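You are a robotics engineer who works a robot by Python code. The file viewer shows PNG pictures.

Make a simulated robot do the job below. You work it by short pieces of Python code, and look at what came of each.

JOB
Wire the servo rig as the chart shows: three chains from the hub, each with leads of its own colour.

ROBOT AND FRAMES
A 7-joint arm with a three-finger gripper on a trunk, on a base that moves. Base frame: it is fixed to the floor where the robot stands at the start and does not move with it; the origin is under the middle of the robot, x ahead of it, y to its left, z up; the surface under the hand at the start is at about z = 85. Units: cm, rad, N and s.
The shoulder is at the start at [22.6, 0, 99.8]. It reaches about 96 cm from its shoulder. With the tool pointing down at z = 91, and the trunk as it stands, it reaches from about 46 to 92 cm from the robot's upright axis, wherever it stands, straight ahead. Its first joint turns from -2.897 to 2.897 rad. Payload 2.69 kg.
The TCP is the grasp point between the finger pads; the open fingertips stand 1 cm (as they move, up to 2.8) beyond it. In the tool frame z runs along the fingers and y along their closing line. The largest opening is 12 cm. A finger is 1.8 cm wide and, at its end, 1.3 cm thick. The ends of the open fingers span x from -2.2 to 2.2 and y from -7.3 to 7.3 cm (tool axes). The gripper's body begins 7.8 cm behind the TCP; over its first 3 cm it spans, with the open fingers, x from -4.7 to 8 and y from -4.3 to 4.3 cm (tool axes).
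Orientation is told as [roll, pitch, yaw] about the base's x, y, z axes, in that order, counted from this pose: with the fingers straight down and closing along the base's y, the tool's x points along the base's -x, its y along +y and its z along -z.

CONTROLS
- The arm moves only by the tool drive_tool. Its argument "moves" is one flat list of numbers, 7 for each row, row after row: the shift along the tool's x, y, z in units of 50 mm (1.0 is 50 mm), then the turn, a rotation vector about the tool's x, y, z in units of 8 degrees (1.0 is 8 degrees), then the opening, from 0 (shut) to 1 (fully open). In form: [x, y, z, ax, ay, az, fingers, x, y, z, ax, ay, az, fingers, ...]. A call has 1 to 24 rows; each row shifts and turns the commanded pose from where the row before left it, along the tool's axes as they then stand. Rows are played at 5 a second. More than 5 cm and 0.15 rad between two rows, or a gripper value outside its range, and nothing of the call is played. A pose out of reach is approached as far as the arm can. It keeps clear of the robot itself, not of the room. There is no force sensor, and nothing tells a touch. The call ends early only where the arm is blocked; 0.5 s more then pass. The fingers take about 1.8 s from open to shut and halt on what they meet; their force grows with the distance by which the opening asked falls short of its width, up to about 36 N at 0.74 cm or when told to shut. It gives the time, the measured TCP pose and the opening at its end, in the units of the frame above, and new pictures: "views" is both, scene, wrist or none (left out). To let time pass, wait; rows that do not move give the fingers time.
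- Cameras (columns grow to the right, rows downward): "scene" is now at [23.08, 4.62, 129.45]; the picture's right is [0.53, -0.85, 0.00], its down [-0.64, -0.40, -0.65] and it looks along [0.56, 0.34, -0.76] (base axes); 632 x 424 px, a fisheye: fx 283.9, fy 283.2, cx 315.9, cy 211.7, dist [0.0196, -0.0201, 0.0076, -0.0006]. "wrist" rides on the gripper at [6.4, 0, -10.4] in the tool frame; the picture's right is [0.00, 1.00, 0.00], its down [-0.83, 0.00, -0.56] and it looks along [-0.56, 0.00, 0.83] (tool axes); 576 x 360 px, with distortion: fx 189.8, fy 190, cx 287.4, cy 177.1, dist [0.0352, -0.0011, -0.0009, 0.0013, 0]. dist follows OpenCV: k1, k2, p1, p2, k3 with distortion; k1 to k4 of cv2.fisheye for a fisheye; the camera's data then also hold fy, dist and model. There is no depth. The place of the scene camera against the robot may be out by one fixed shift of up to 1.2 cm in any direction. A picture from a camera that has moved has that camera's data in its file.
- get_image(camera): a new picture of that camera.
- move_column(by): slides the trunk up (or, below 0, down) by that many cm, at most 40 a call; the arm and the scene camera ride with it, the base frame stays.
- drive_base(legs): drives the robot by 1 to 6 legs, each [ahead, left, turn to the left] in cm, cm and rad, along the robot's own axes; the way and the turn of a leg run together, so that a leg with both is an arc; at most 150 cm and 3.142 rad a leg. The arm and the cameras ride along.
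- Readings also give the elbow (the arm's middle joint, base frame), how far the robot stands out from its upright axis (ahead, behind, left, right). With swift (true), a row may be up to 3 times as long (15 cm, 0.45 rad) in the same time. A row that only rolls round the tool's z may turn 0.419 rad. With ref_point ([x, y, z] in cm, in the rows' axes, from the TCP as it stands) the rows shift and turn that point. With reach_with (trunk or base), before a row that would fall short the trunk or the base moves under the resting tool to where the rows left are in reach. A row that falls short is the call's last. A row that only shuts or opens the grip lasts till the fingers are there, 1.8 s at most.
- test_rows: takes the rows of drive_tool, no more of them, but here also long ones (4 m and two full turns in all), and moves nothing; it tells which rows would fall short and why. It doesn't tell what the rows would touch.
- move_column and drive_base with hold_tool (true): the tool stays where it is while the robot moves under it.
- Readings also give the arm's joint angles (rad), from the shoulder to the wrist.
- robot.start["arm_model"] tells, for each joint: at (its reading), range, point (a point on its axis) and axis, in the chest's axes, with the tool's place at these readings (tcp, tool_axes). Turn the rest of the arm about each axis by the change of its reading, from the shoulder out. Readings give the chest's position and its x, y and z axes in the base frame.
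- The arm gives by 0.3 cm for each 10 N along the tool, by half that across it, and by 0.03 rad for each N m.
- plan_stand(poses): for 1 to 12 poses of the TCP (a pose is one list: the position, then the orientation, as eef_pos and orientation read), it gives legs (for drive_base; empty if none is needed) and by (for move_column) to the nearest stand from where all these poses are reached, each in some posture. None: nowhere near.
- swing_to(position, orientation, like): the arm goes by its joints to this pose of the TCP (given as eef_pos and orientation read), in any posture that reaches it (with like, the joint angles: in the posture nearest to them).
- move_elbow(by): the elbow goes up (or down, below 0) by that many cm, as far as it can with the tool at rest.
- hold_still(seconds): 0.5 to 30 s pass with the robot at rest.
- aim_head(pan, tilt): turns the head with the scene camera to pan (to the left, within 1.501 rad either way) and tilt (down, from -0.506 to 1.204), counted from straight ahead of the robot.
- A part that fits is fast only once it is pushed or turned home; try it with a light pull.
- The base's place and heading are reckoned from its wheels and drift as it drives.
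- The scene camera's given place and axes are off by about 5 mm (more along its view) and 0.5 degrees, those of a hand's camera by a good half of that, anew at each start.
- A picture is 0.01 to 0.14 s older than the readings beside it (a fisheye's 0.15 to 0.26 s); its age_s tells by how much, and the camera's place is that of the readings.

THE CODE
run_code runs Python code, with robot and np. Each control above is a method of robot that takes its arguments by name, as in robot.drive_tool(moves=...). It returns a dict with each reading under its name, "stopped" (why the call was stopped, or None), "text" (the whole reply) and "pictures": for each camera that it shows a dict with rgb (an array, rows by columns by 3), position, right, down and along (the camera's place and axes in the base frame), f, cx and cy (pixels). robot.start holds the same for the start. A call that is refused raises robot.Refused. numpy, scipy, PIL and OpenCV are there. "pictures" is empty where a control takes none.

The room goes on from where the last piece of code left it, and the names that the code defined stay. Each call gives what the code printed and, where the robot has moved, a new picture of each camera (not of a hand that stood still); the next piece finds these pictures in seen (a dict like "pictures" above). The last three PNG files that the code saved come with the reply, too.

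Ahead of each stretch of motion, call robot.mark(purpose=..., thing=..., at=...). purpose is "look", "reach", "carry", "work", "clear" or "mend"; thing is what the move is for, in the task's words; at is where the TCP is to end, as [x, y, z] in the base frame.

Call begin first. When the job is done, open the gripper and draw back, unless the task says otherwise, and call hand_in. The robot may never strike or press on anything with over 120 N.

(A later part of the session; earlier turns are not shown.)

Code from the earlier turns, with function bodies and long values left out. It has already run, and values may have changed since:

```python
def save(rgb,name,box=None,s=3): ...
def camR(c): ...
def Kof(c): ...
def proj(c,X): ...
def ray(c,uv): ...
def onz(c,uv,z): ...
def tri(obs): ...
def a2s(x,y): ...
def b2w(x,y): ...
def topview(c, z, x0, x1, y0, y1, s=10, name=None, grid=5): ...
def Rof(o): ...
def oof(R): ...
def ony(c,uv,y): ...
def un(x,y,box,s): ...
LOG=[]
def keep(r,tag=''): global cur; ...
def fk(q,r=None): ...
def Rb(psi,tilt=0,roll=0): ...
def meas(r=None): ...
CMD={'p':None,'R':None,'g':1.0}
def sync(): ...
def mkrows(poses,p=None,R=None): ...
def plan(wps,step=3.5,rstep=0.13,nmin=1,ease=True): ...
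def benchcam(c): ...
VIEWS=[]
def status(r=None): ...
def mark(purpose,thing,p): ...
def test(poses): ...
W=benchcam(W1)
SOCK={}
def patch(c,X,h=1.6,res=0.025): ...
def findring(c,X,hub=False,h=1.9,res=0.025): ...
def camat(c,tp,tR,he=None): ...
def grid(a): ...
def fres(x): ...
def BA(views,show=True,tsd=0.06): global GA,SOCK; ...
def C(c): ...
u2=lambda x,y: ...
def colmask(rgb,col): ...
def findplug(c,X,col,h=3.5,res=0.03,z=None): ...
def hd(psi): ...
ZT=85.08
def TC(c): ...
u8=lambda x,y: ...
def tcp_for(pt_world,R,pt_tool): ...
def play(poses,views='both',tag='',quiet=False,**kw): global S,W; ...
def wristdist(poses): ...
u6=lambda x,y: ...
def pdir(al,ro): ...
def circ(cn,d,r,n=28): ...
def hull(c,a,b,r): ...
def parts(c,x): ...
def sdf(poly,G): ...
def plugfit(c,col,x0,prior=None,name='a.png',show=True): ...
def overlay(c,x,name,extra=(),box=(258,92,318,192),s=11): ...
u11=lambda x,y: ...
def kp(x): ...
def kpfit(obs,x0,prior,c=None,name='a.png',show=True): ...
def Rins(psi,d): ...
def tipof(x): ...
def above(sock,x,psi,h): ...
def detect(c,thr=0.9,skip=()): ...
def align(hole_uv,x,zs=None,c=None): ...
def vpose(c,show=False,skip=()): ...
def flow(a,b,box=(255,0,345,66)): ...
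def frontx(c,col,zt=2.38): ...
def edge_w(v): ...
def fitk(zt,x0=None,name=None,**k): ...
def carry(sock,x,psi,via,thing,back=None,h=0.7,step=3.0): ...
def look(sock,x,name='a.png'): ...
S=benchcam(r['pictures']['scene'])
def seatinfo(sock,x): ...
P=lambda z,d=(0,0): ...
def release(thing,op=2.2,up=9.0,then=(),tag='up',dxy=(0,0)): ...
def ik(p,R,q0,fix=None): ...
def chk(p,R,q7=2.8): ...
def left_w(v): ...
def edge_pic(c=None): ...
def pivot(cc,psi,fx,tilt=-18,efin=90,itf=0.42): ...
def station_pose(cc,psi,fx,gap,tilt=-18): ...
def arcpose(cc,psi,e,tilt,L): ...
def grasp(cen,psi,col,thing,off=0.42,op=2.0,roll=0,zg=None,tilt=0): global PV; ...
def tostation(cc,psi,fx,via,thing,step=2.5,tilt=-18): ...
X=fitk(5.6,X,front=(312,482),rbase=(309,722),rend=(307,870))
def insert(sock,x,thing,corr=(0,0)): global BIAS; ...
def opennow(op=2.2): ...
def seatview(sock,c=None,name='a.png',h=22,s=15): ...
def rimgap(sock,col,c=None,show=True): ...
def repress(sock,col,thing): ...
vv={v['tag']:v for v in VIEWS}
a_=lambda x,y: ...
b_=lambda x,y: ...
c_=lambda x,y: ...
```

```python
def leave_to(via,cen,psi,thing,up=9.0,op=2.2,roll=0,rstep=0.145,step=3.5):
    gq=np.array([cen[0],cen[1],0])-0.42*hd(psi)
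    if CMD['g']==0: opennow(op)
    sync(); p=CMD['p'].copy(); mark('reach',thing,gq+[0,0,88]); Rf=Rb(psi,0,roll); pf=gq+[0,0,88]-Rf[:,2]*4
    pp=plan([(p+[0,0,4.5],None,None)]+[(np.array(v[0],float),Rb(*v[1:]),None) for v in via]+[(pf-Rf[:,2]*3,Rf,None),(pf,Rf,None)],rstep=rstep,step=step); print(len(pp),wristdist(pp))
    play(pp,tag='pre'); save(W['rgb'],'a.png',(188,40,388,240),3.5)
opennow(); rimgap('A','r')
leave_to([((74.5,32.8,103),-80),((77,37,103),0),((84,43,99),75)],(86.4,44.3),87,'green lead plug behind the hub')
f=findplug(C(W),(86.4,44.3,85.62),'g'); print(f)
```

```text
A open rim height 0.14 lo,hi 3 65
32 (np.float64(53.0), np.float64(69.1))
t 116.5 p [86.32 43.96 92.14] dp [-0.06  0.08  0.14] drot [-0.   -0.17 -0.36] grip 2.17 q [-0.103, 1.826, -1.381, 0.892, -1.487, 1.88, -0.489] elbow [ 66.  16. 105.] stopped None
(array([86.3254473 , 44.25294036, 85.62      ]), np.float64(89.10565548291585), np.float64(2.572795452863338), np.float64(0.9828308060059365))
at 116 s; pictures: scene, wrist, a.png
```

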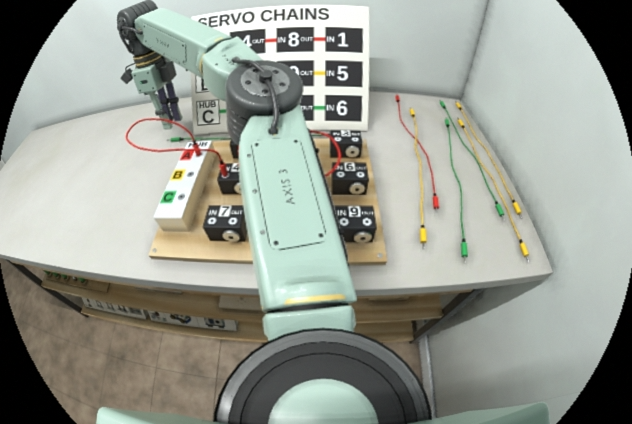

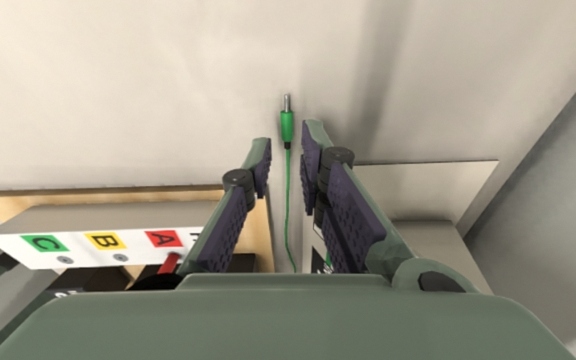

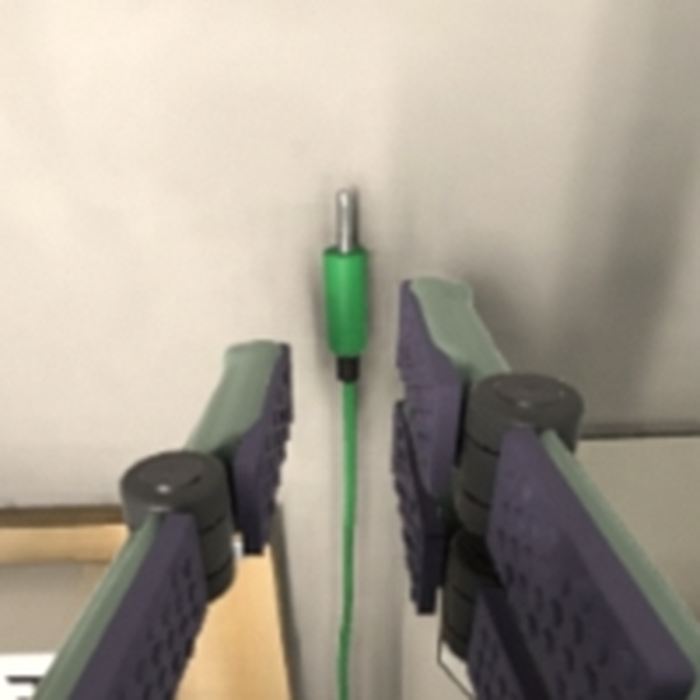

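```python
r=robot.move_column(by=7,hold_tool=True); keep(r,'col'); status()
r=robot.move_elbow(by=6); keep(r,'elbow'); status()
fx=grasp((86.33,44.25),88.5,'g','green lead plug behind the hub')
```

```text
t 118.1 p [86.28 43.81 91.86] dp [-0.1  -0.07 -0.14] drot [-0.   -0.11 -0.24] grip 2.17 q [-0.047, 1.71, -1.386, 1.026, -1.546, 1.803, -0.431] elbow [ 67.  14. 108.] stopped None
t 119.2 p [86.32 43.87 92.18] dp [-0.06 -0.02  0.18] drot [-0.   -0.17 -0.24] grip 2.17 q [-0.047, 1.922, -1.772, 1.03, -1.171, 1.588, -0.475] elbow [ 66.  14. 114.] stopped None
t 120.4 p [86.28 43.83 88.02] dp [-0.04 -0.    0.05] drot [0.06 0.11 0.11] grip 2.17 q [-0.03, 1.868, -1.789, 1.079, -1.204, 1.525, -0.475] elbow [ 66.  14. 112.] stopped None
t 121.5 p [86.28 43.84 88.01] dp [-0.04  0.01  0.04] drot [0.06 0.11 0.11] grip 1.08 q [-0.03, 1.868, -1.789, 1.079, -1.204, 1.525, -0.475] elbow [ 66.  14. 112.] stopped None
front x 1.75 TCP z 88.01
at 122 s; pictures: scene, wrist, a.png
```

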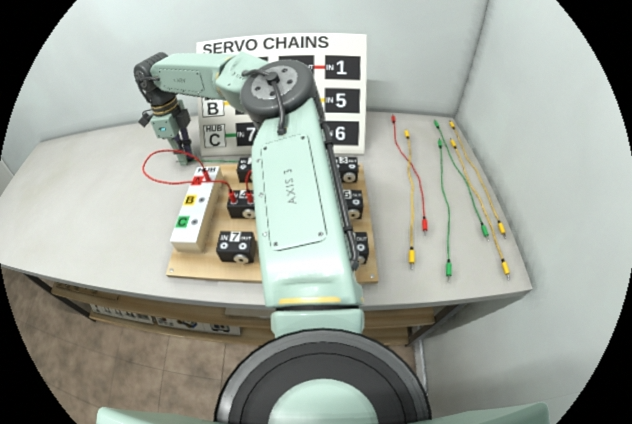

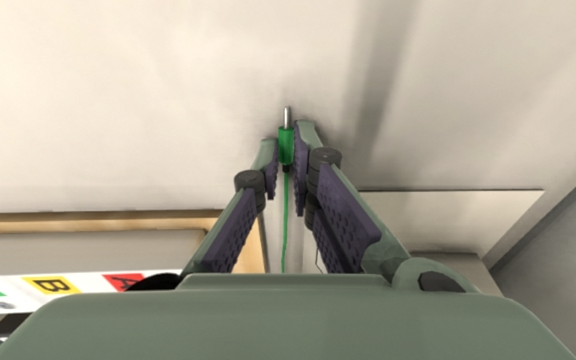

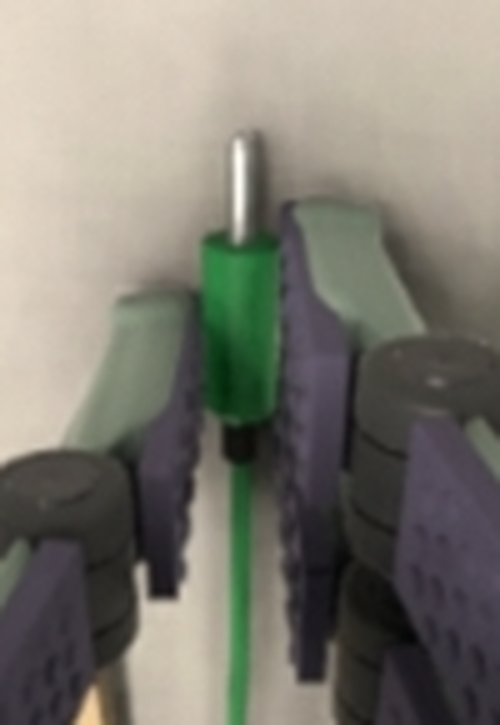

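```python
fx=1.79
cc=np.array([54.9,37.95+0.2,ZT+0.42])
tostation(cc,267,fx,[((86,47.5,89.2),95),((83,53,89.5),125),((75,56.5,89.5),165),((65,55.5,89.5),205),((57.5,49,89.8),240,-6)],'green lead plug',step=3.0)
save(S['rgb'],'c.png',(40,100,300,300),4)
```

```text
31 (np.float64(34.7), np.float64(68.4))
t 128.8 p [54.97 40.96 88.57] dp [-0.03  0.13 -0.15] drot [ 0.14 -0.16 -0.09] grip 1.08 q [0.382, 1.728, -1.342, 2.34, -1.447, 1.34, -2.663] elbow [ 66.  -1. 108.] stopped None
tip centre [54.91 38.84 85.35] [54.9  38.15 85.5 ] edge in picture [54.79 36.74 86.15]
at 129 s; pictures: scene, wrist, b.png, c.png
```

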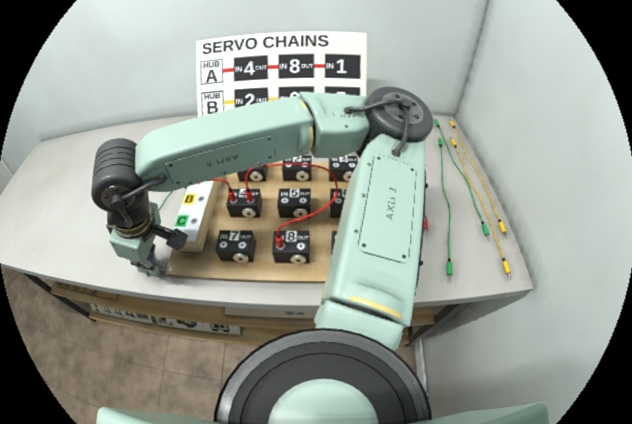

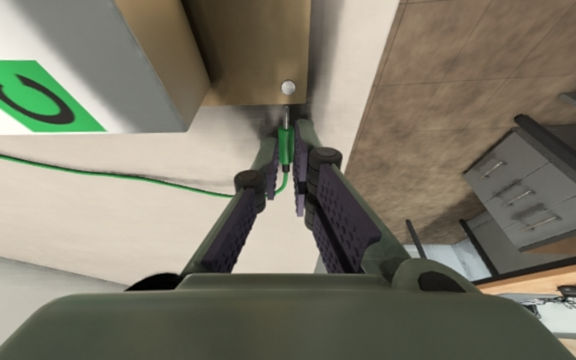

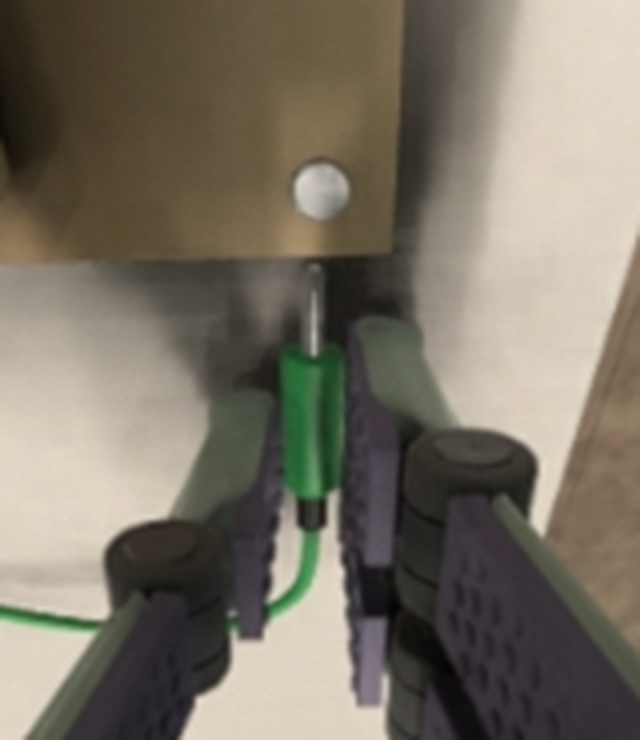

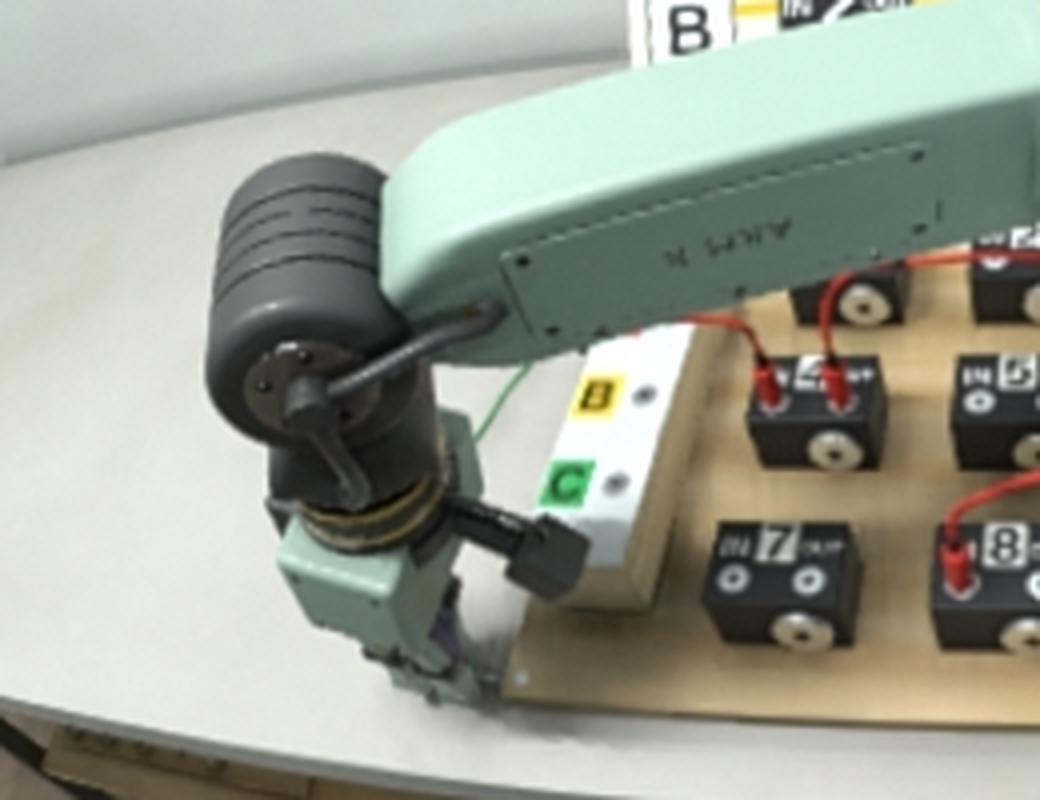

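```python
def edge_at(y): return onz(C(W),un(314,y,(208,40),4),86.15)[0]
e=edge_at(256); print(e)
cc=np.array([54.9,e[1]+0.2,ZT+0.42])
zt=pivot(cc,267,fx)
overlay(W,X,'a.png')
```

```text
[54.85533129 38.10273473 86.15      ]
t 131.3 p [54.92 38.23 90.59] dp [ 0.02 -0.08 -0.03] drot [-0.   -0.46 -0.21] grip 1.08 q [0.269, 1.857, -1.346, 2.197, -1.211, 1.571, -2.7] elbow [ 66.   4. 112.] stopped None
tip z in tool 5.48 tip x -0.07
at 131 s; pictures: scene, wrist, a.png
```

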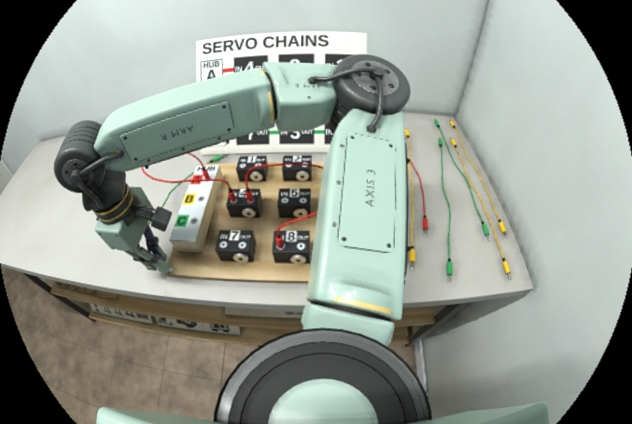

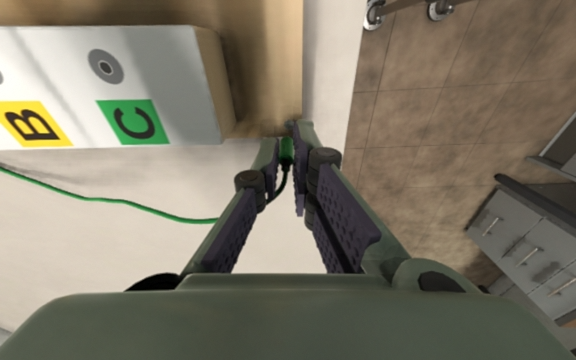

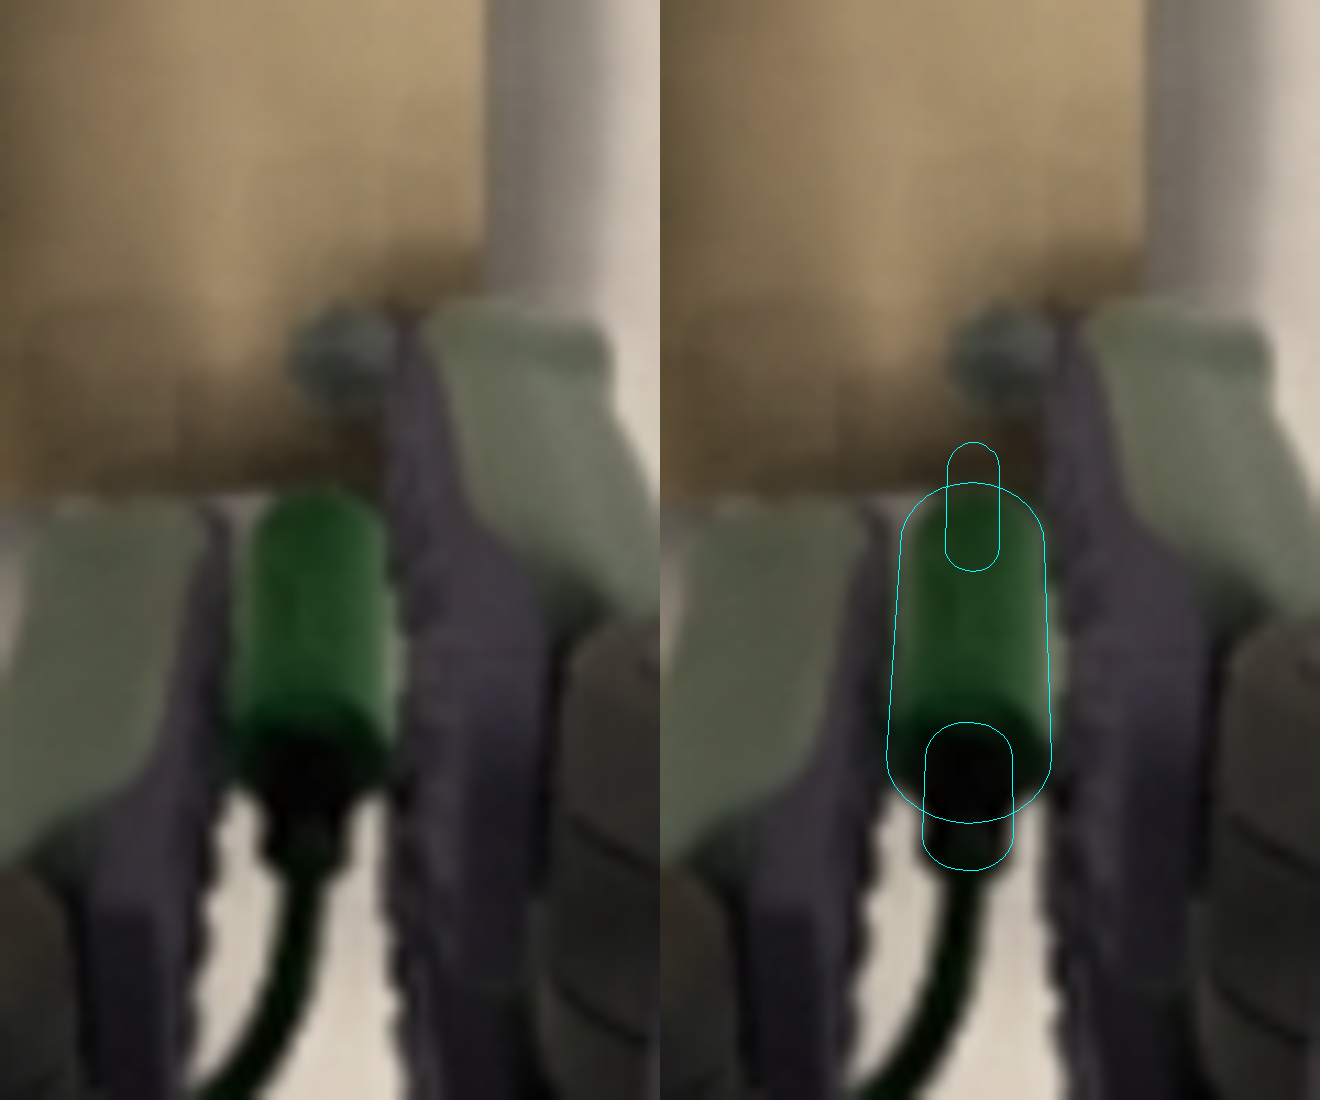

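```python
save(S['rgb'],'a.png',(130,135,260,235),9)
f=findplug(S,onz(S,[216,159],85.7)[0],'g',h=4); print(f)
# scene camera offset check on known points
for k in ('B','C','7in','7out','8out'): print(k,findring(S,SOCK[k],len(k)==1)[0].round(2)-SOCK[k].round(2))
Sprev=benchcam([r for t,r in LOG if t=='open'][-1]['pictures']['scene'])
save(Sprev['rgb'],'b.png',(110,100,240,200),9)
```

```text
(array([86.62566503, 34.43458952, 85.7       ]), np.float64(129.3349147307981), np.float64(2.5160567644871095), np.float64(1.6339569870179884))
B [0.45 0.08 0.  ]
C [0.25 0.05 0.  ]
7in [ 0.23 -0.07  0.  ]
7out [ 0.23 -0.12  0.  ]
8out [ 0.23 -0.3   0.  ]
at 131 s; pictures: a.png, b.png
```

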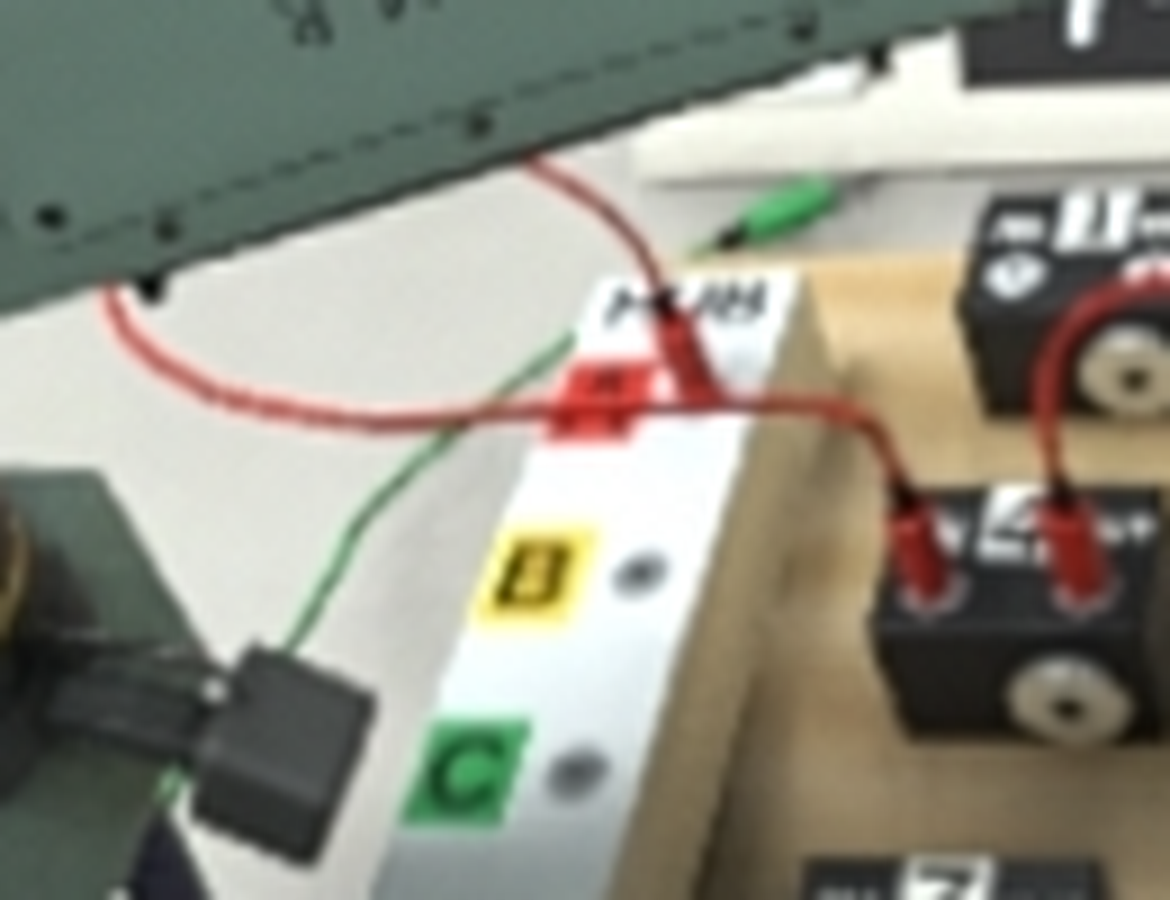

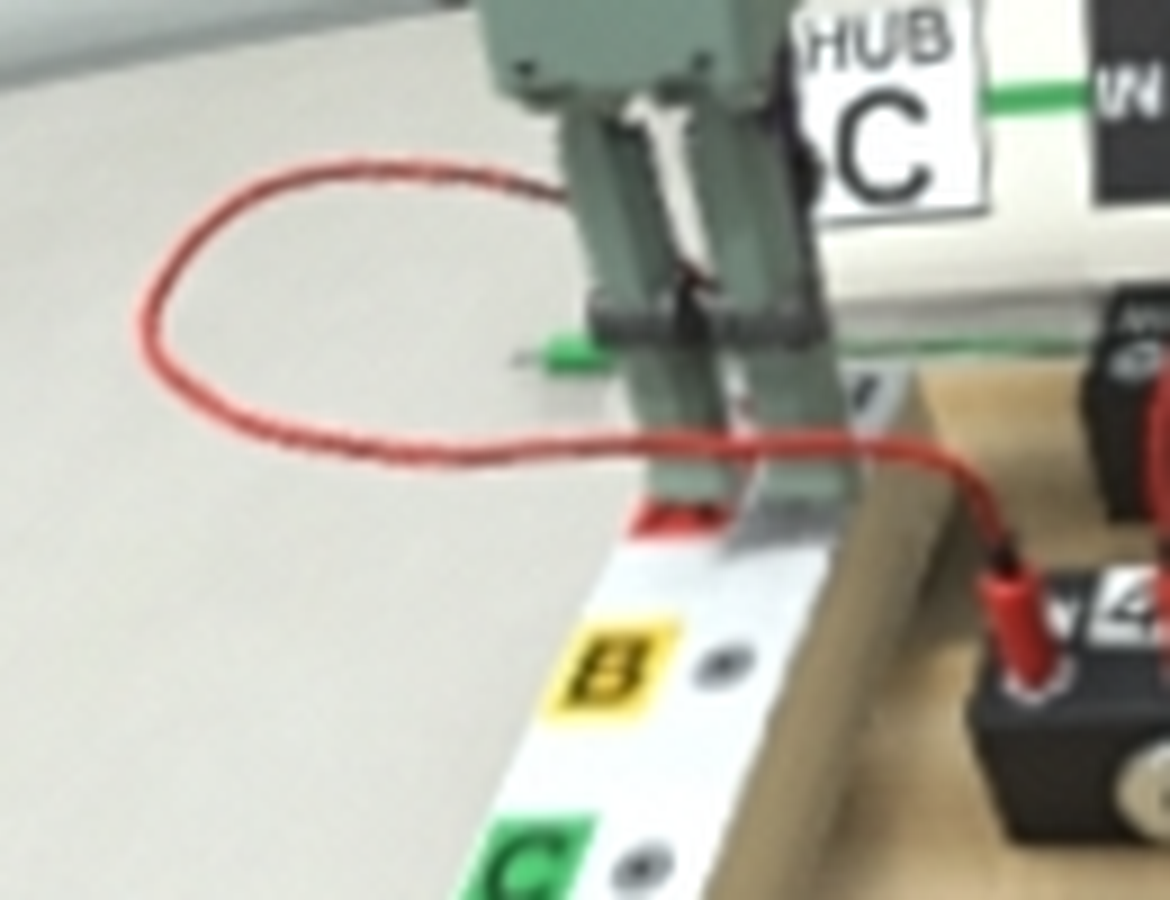

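```python
Sg=[benchcam(r['pictures']['scene']) for t,r in LOG if t=='pre' and 'scene' in r['pictures']][-1]
print(tri([(Sg,np.array([126.,135])),(S,np.array([142.,166]))]))
X=fitk(5.5,X,front=(316,487),rbase=(306,730),rend=(303,880))
sync(); p0=CMD['p'].copy(); mark('carry','green lead (draw its far plug out from behind the rig)',(39,74,92))
pp=[(p0+[0,0.25,0.4],CMD['R'],CMD['g'])]; CM=dict(CMD); CMD['p']=pp[0][0]; CMD['g']=0.0
pp+=plan([(p0+[-0.5,2,1.8],None,None),((49,56,92),Rb(255),None),((39,74,92),Rb(245),None)],step=3.2); CMD.update(CM); print(wristdist(pp),len(pp))
play(pp,tag='drag'); save(S['rgb'],'a.png',(0,100,300,300),4)
```

```text
(array([ 65.72377718,  39.17220513, 102.63745947]), [array([ 0., -0.]), array([-0.,  0.])])
front [-0.05 -0.02  4.11] alpha,rho [7.6 1.1] sd [0.04 0.03 0.08 0.9  0.6 ] tip [0.14 0.01 5.5 ] rear [-0.39 -0.07  1.54] res [-0.   0.   0.1 -0.  -0.   0.   0. ]
(np.float64(39.4), np.float64(66.7)) 16
t 135.0 p [39.04 73.81 91.65] dp [ 0.04 -0.19 -0.35] drot [0.57 0.57 0.08] grip 1.08 q [-0.955, 1.843, -1.646, 0.988, -1.302, 1.672, -2.33] elbow [ 49.  40. 111.] stopped None
at 135 s; pictures: scene, wrist, a.png
```

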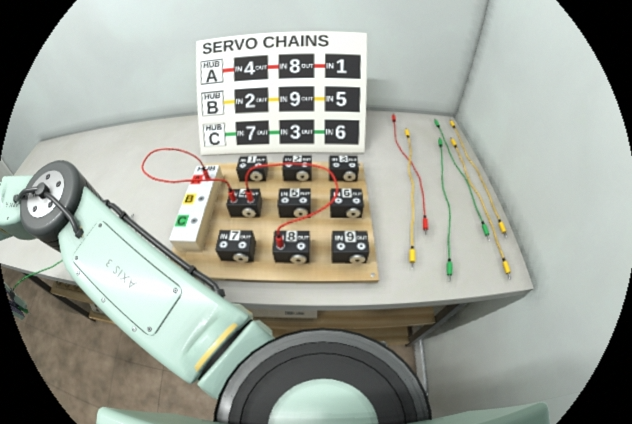

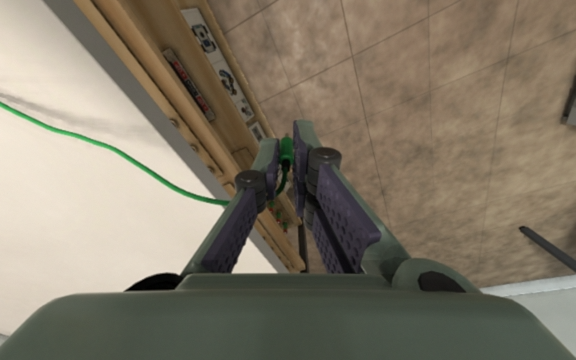

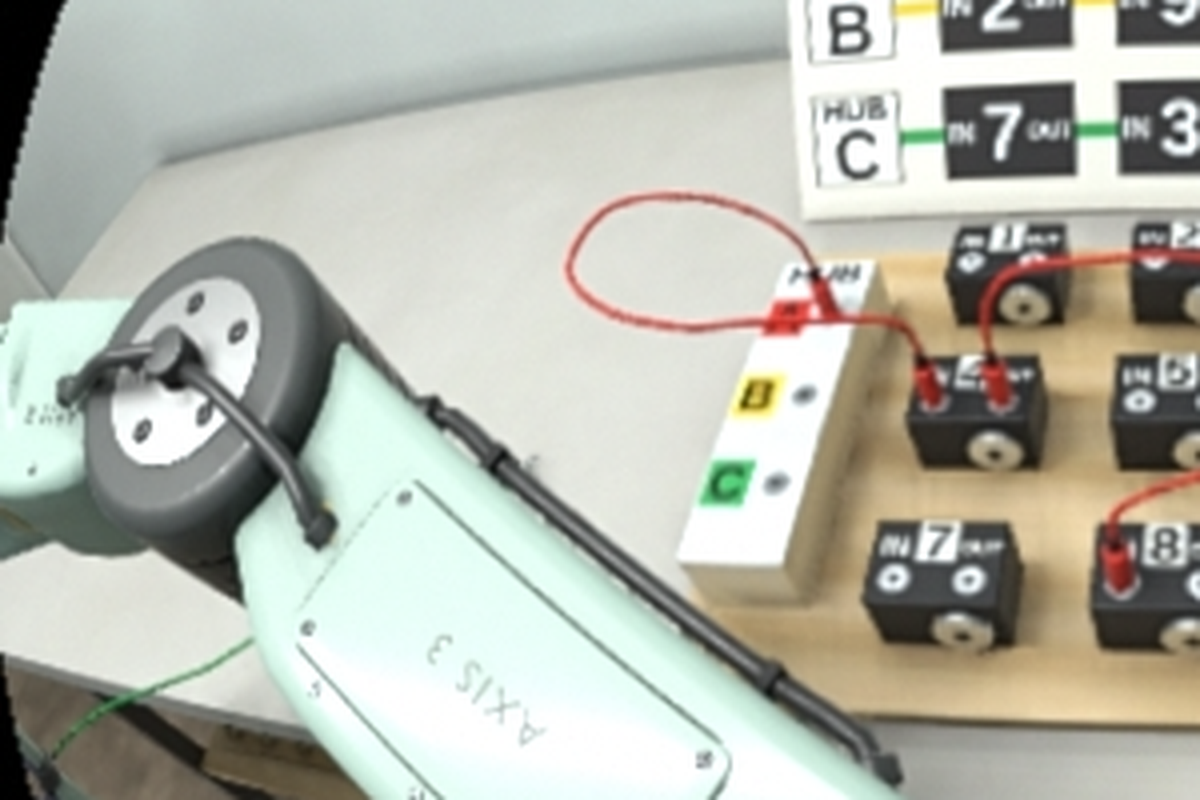

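```python
def carry2(sock,x,psi,via,thing,h=0.7,step=3.2):
    pa,Ra=above(sock,x,psi,h); mark('carry',thing,pa); sync()
    pp=plan([(np.array(v[0],float),Ra if v[1] is None else Rb(v[1]),None) for v in via]+[(pa+[0,0,1.8],Ra,None),(pa,None,None)],step=step); print(wristdist(pp),len(pp))
    play(pp,tag='pre'+str(sock)); look(sock,x)
carry2('C',X,255,[((48,55,96),250),((59,37,99),None)],'green lead plug to hub socket C')
save(S['rgb'],'b.png',(40,100,340,300),4)
```

```text
(np.float64(40.3), np.float64(65.3)) 19
t 139.2 p [62.91 31.9  96.  ] dp [-0.01 -0.03 -0.24] drot [-0.54 -0.03  0.12] grip 1.08 q [0.524, 1.735, -1.145, 2.159, -1.251, 1.705, -2.74] elbow [ 64.  -6. 109.] stopped None
preC 2 [-0.012 -0.016 -0.107] [ 0.0005  0.0013 -0.0004] cost 1.4
predicted hole at [312. 442.]
at 139 s; pictures: scene, wrist, a.png, b.png
```

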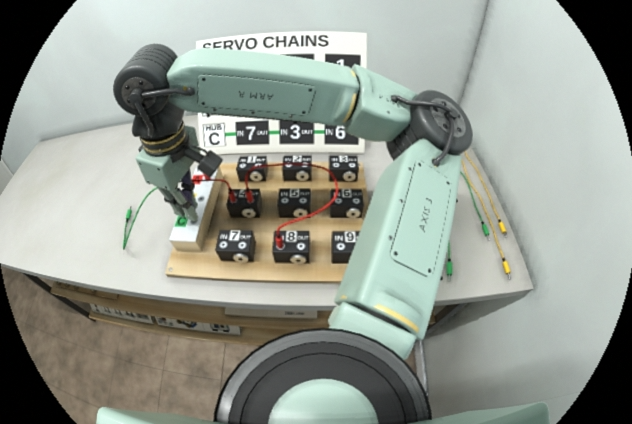

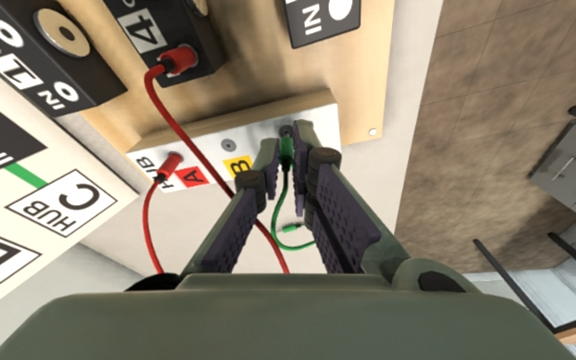

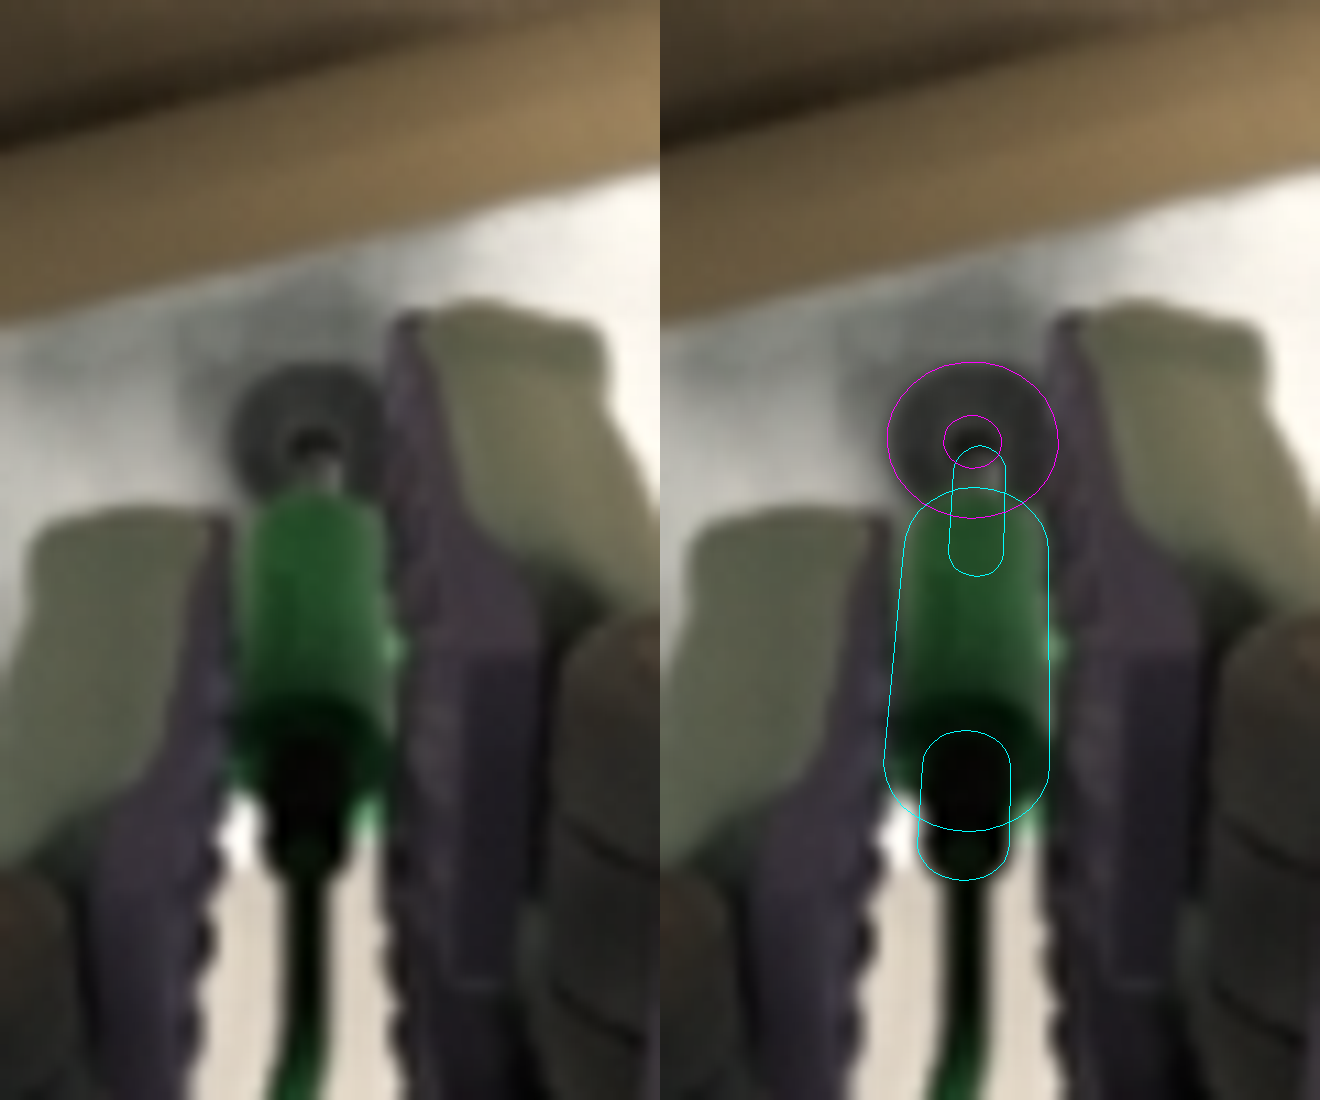

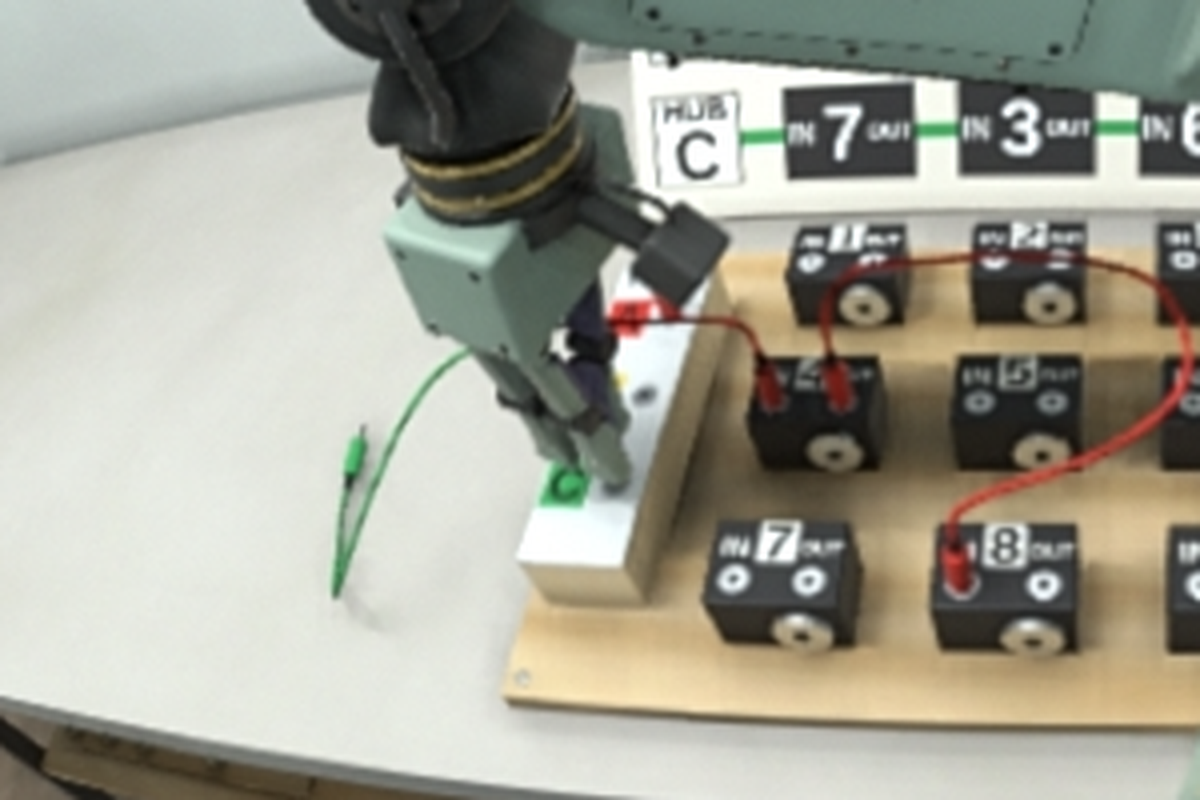

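```python
X=fitk(5.5,X,tip=(319,450),front=(316,488),rbase=(307,730),rend=(304,880))
insert('C',X,'green lead plug into hub socket C'); rimgap('C','g')
```

```text
front [-0.07 -0.02  4.1 ] alpha,rho [7.  0.9] sd [0.04 0.02 0.08 0.57 0.41] tip [0.1  0.   5.49] rear [-0.39 -0.06  1.52] res [ 0.  -0.4 -0.   0.5  0.  -0.1 -0.  -0.1 -0.1]
move [ 0.06 -0.   -0.36] lean [-0.3  0.8]
tip rel [ 0.01  0.03 -0.66] lag 0.01
t 141.3 p [62.95 31.95 94.21] dp [-0.04  0.01  0.53] drot [-0.23 -0.71  0.25] grip 1.08 q [0.534, 1.707, -1.178, 2.187, -1.293, 1.679, -2.737] elbow [ 64.  -6. 108.] stopped None
tip rel [ 0.02  0.04 -1.38] G [55 57 56 49 38 28 38 53 59 63 65 66 66 67]
press N 26
in2 2 [-0.008 -0.079 -0.064] [ 0.0002  0.0009 -0.0011] cost 1.3
predicted hole at [318. 553.]
rise at pull 0.041 0.0
C pull rim height 0.12 lo,hi 1 42
at 142 s; pictures: scene, wrist, a.png
```

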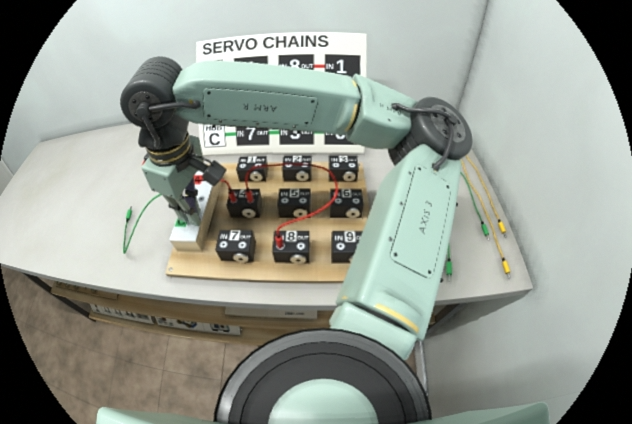

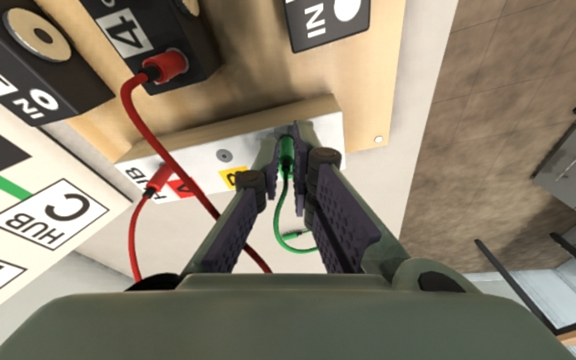

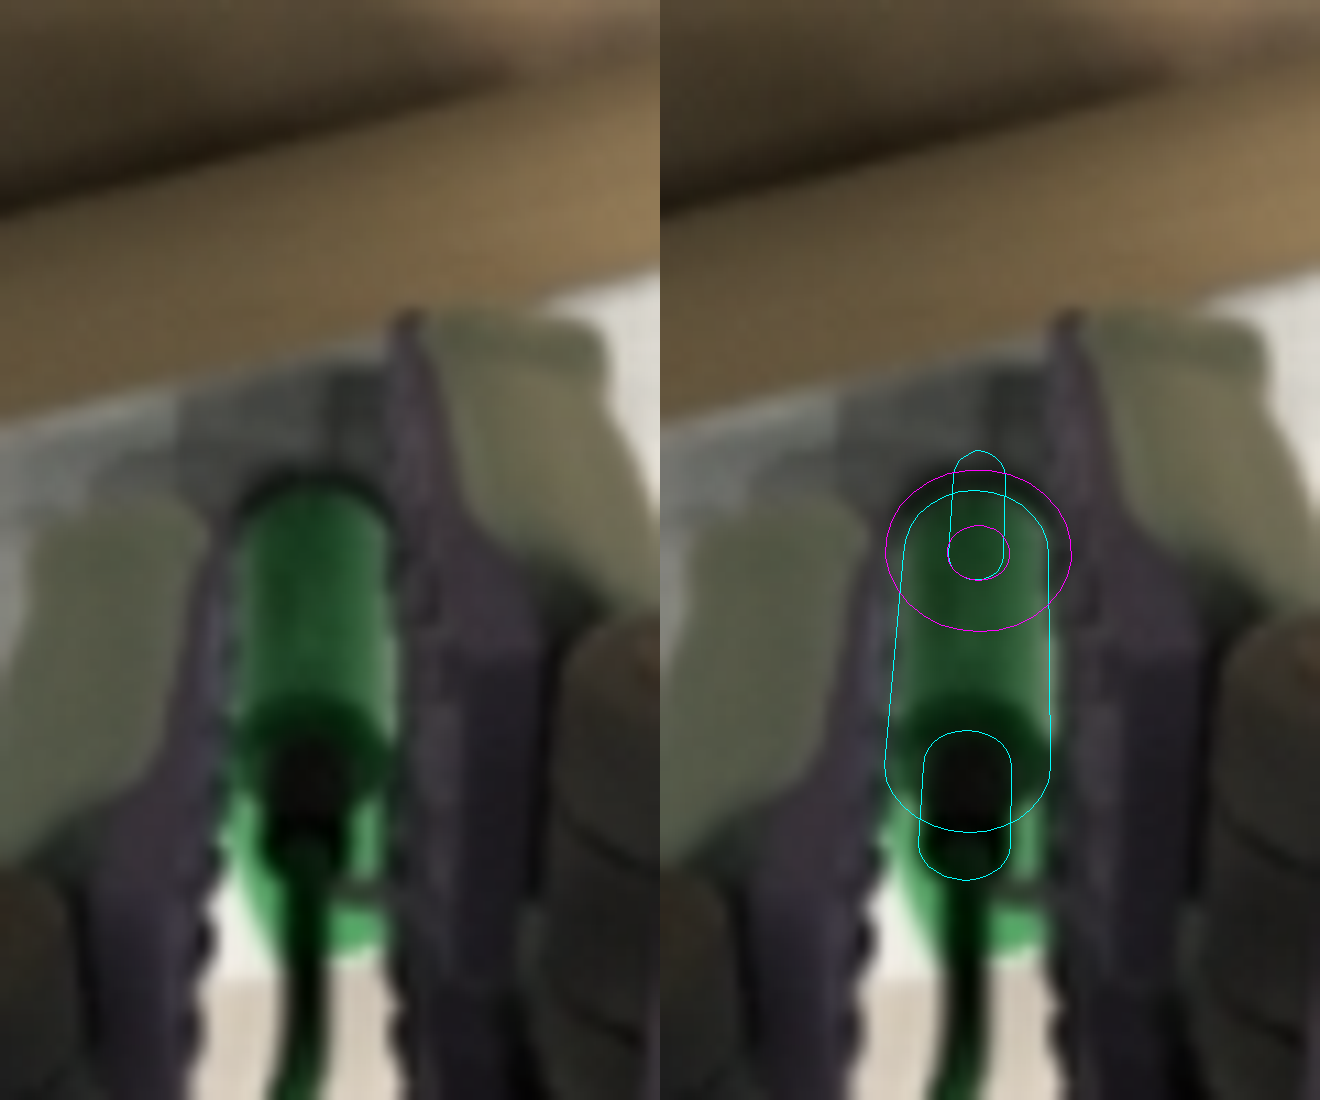

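```python
f=findplug(S,onz(S,[129,214],85.7)[0],'g',h=4); print(f)
f2=findplug(C(vv['preC'] if 'preC' in vv else [v for v in VIEWS if v['tag']=='preC'][0]),f[0],'g',h=4); print(f2)
opennow(); rimgap('C','g')
leave_to([((62.5,33,103.5),240),((61,42,104.5),140),((64,50,101.5),35)],(66.3,52.2),-14,'other plug of the green lead')
f=findplug(C(W),(66.3,52.2,85.62),'g'); print(f)
```

```text
(array([68.43467442, 53.53269545, 85.7       ]), np.float64(16.84771681191856), np.float64(2.8771920968203197), np.float64(1.1774919095573677))
(array([68.20389755, 53.25575658, 85.7       ]), np.float64(19.837805648657763), np.float64(2.7001586289954176), np.float64(1.4582085832462668))
C open rim height 0.14 lo,hi 3 43
46 (np.float64(40.4), np.float64(58.2))
t 152.6 p [65.94 52.45 92.06] dp [0.05 0.15 0.06] drot [-0.17 -0.06 -0.06] grip 2.13 q [-0.105, 1.906, -1.567, 1.532, -1.234, 1.592, 1.887] elbow [ 65.  17. 114.] stopped None
(array([68.14098273, 53.67406907, 85.62      ]), np.float64(11.04292043433594), np.float64(2.5870519096244022), np.float64(1.076755286852839))
at 153 s; pictures: scene, wrist, a.png
```

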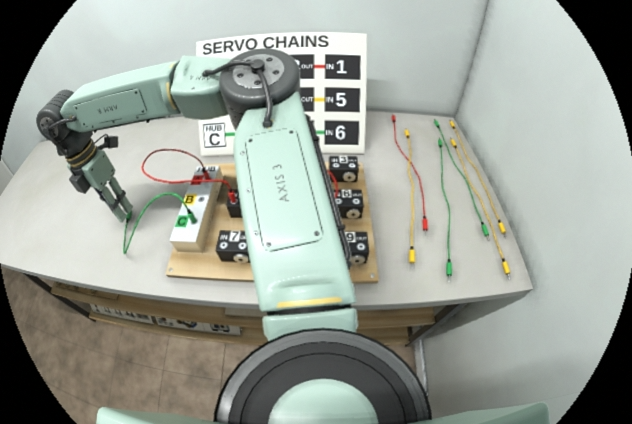

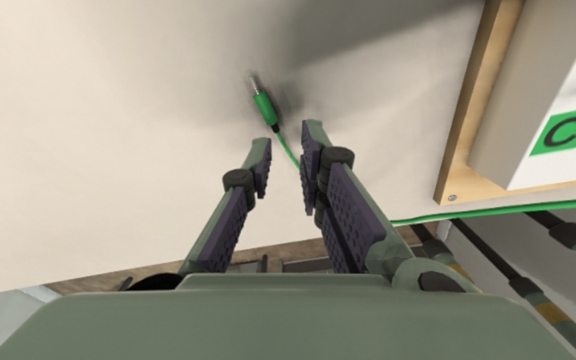

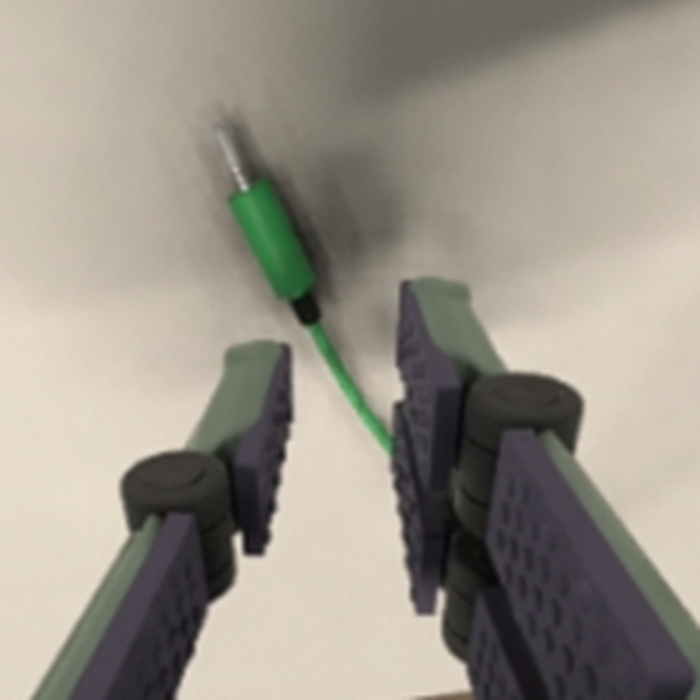

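```python
fx=grasp((68.14,53.67),11,'g','other plug of the green lead')
```

```text
t 154.2 p [67.64 53.44 87.84] dp [-0.09 -0.15 -0.13] drot [-0.    0.06  0.02] grip 2.13 q [-0.129, 1.82, -1.595, 1.489, -1.323, 1.567, 1.424] elbow [ 66.  18. 111.] stopped None
t 155.2 p [67.64 53.37 87.93] dp [-0.09 -0.32 -0.04] drot [-0.    0.06  0.02] grip 1.06 q [-0.131, 1.82, -1.595, 1.485, -1.323, 1.567, 1.424] elbow [ 66.  17. 110.] stopped None
front x 1.82 TCP z 87.93
at 155 s; pictures: scene, wrist, a.png
```

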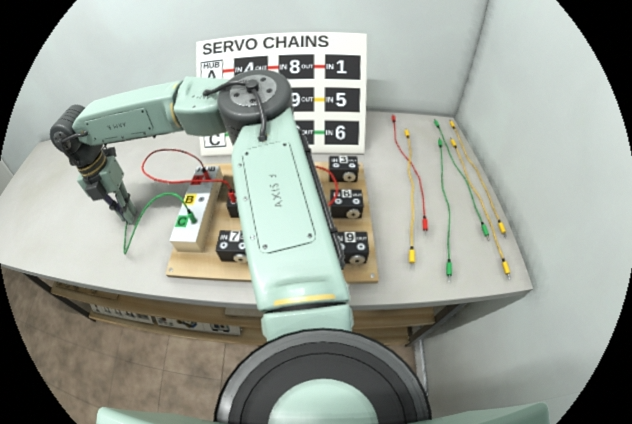

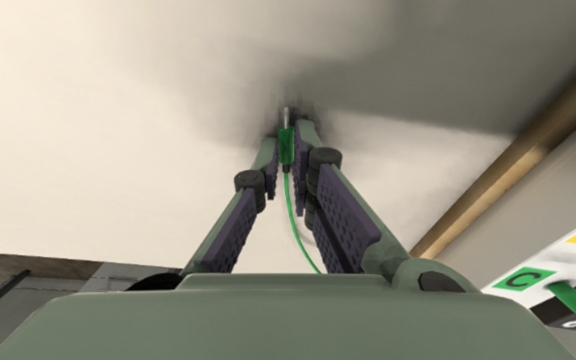

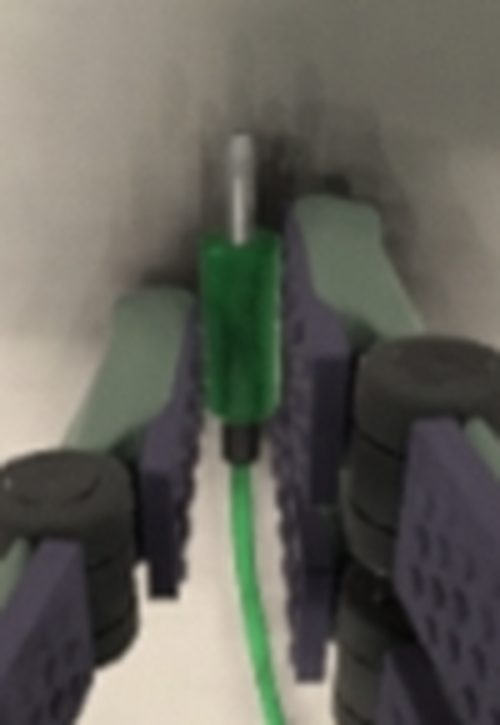

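```python
fx=1.80
cc=np.array([54.9,38.08+0.2,ZT+0.42])
tostation(cc,267,fx,[((67.2,54,89.6),22),((64.5,56,90),70),((59.5,55.5,90),135),((55.3,50.5,90),205),((54.6,45,90),250,-8)],'green lead plug',step=3.0)
save(S['rgb'],'c.png',(40,100,300,300),3.5)
```

```text
42 (np.float64(34.8), np.float64(58.6))
t 164.6 p [55.02 40.93 88.42] dp [ 0.02 -0.06 -0.22] drot [-0.03 -0.22 -0.09] grip 1.06 q [0.325, 1.517, -1.271, 2.34, -1.553, 1.543, -2.649] elbow [ 67.   1. 101.] stopped None
tip centre [54.95 38.78 85.27] [54.9  38.28 85.5 ] edge in picture [54.91 37.96 86.15]
at 165 s; pictures: scene, wrist, b.png, c.png
```

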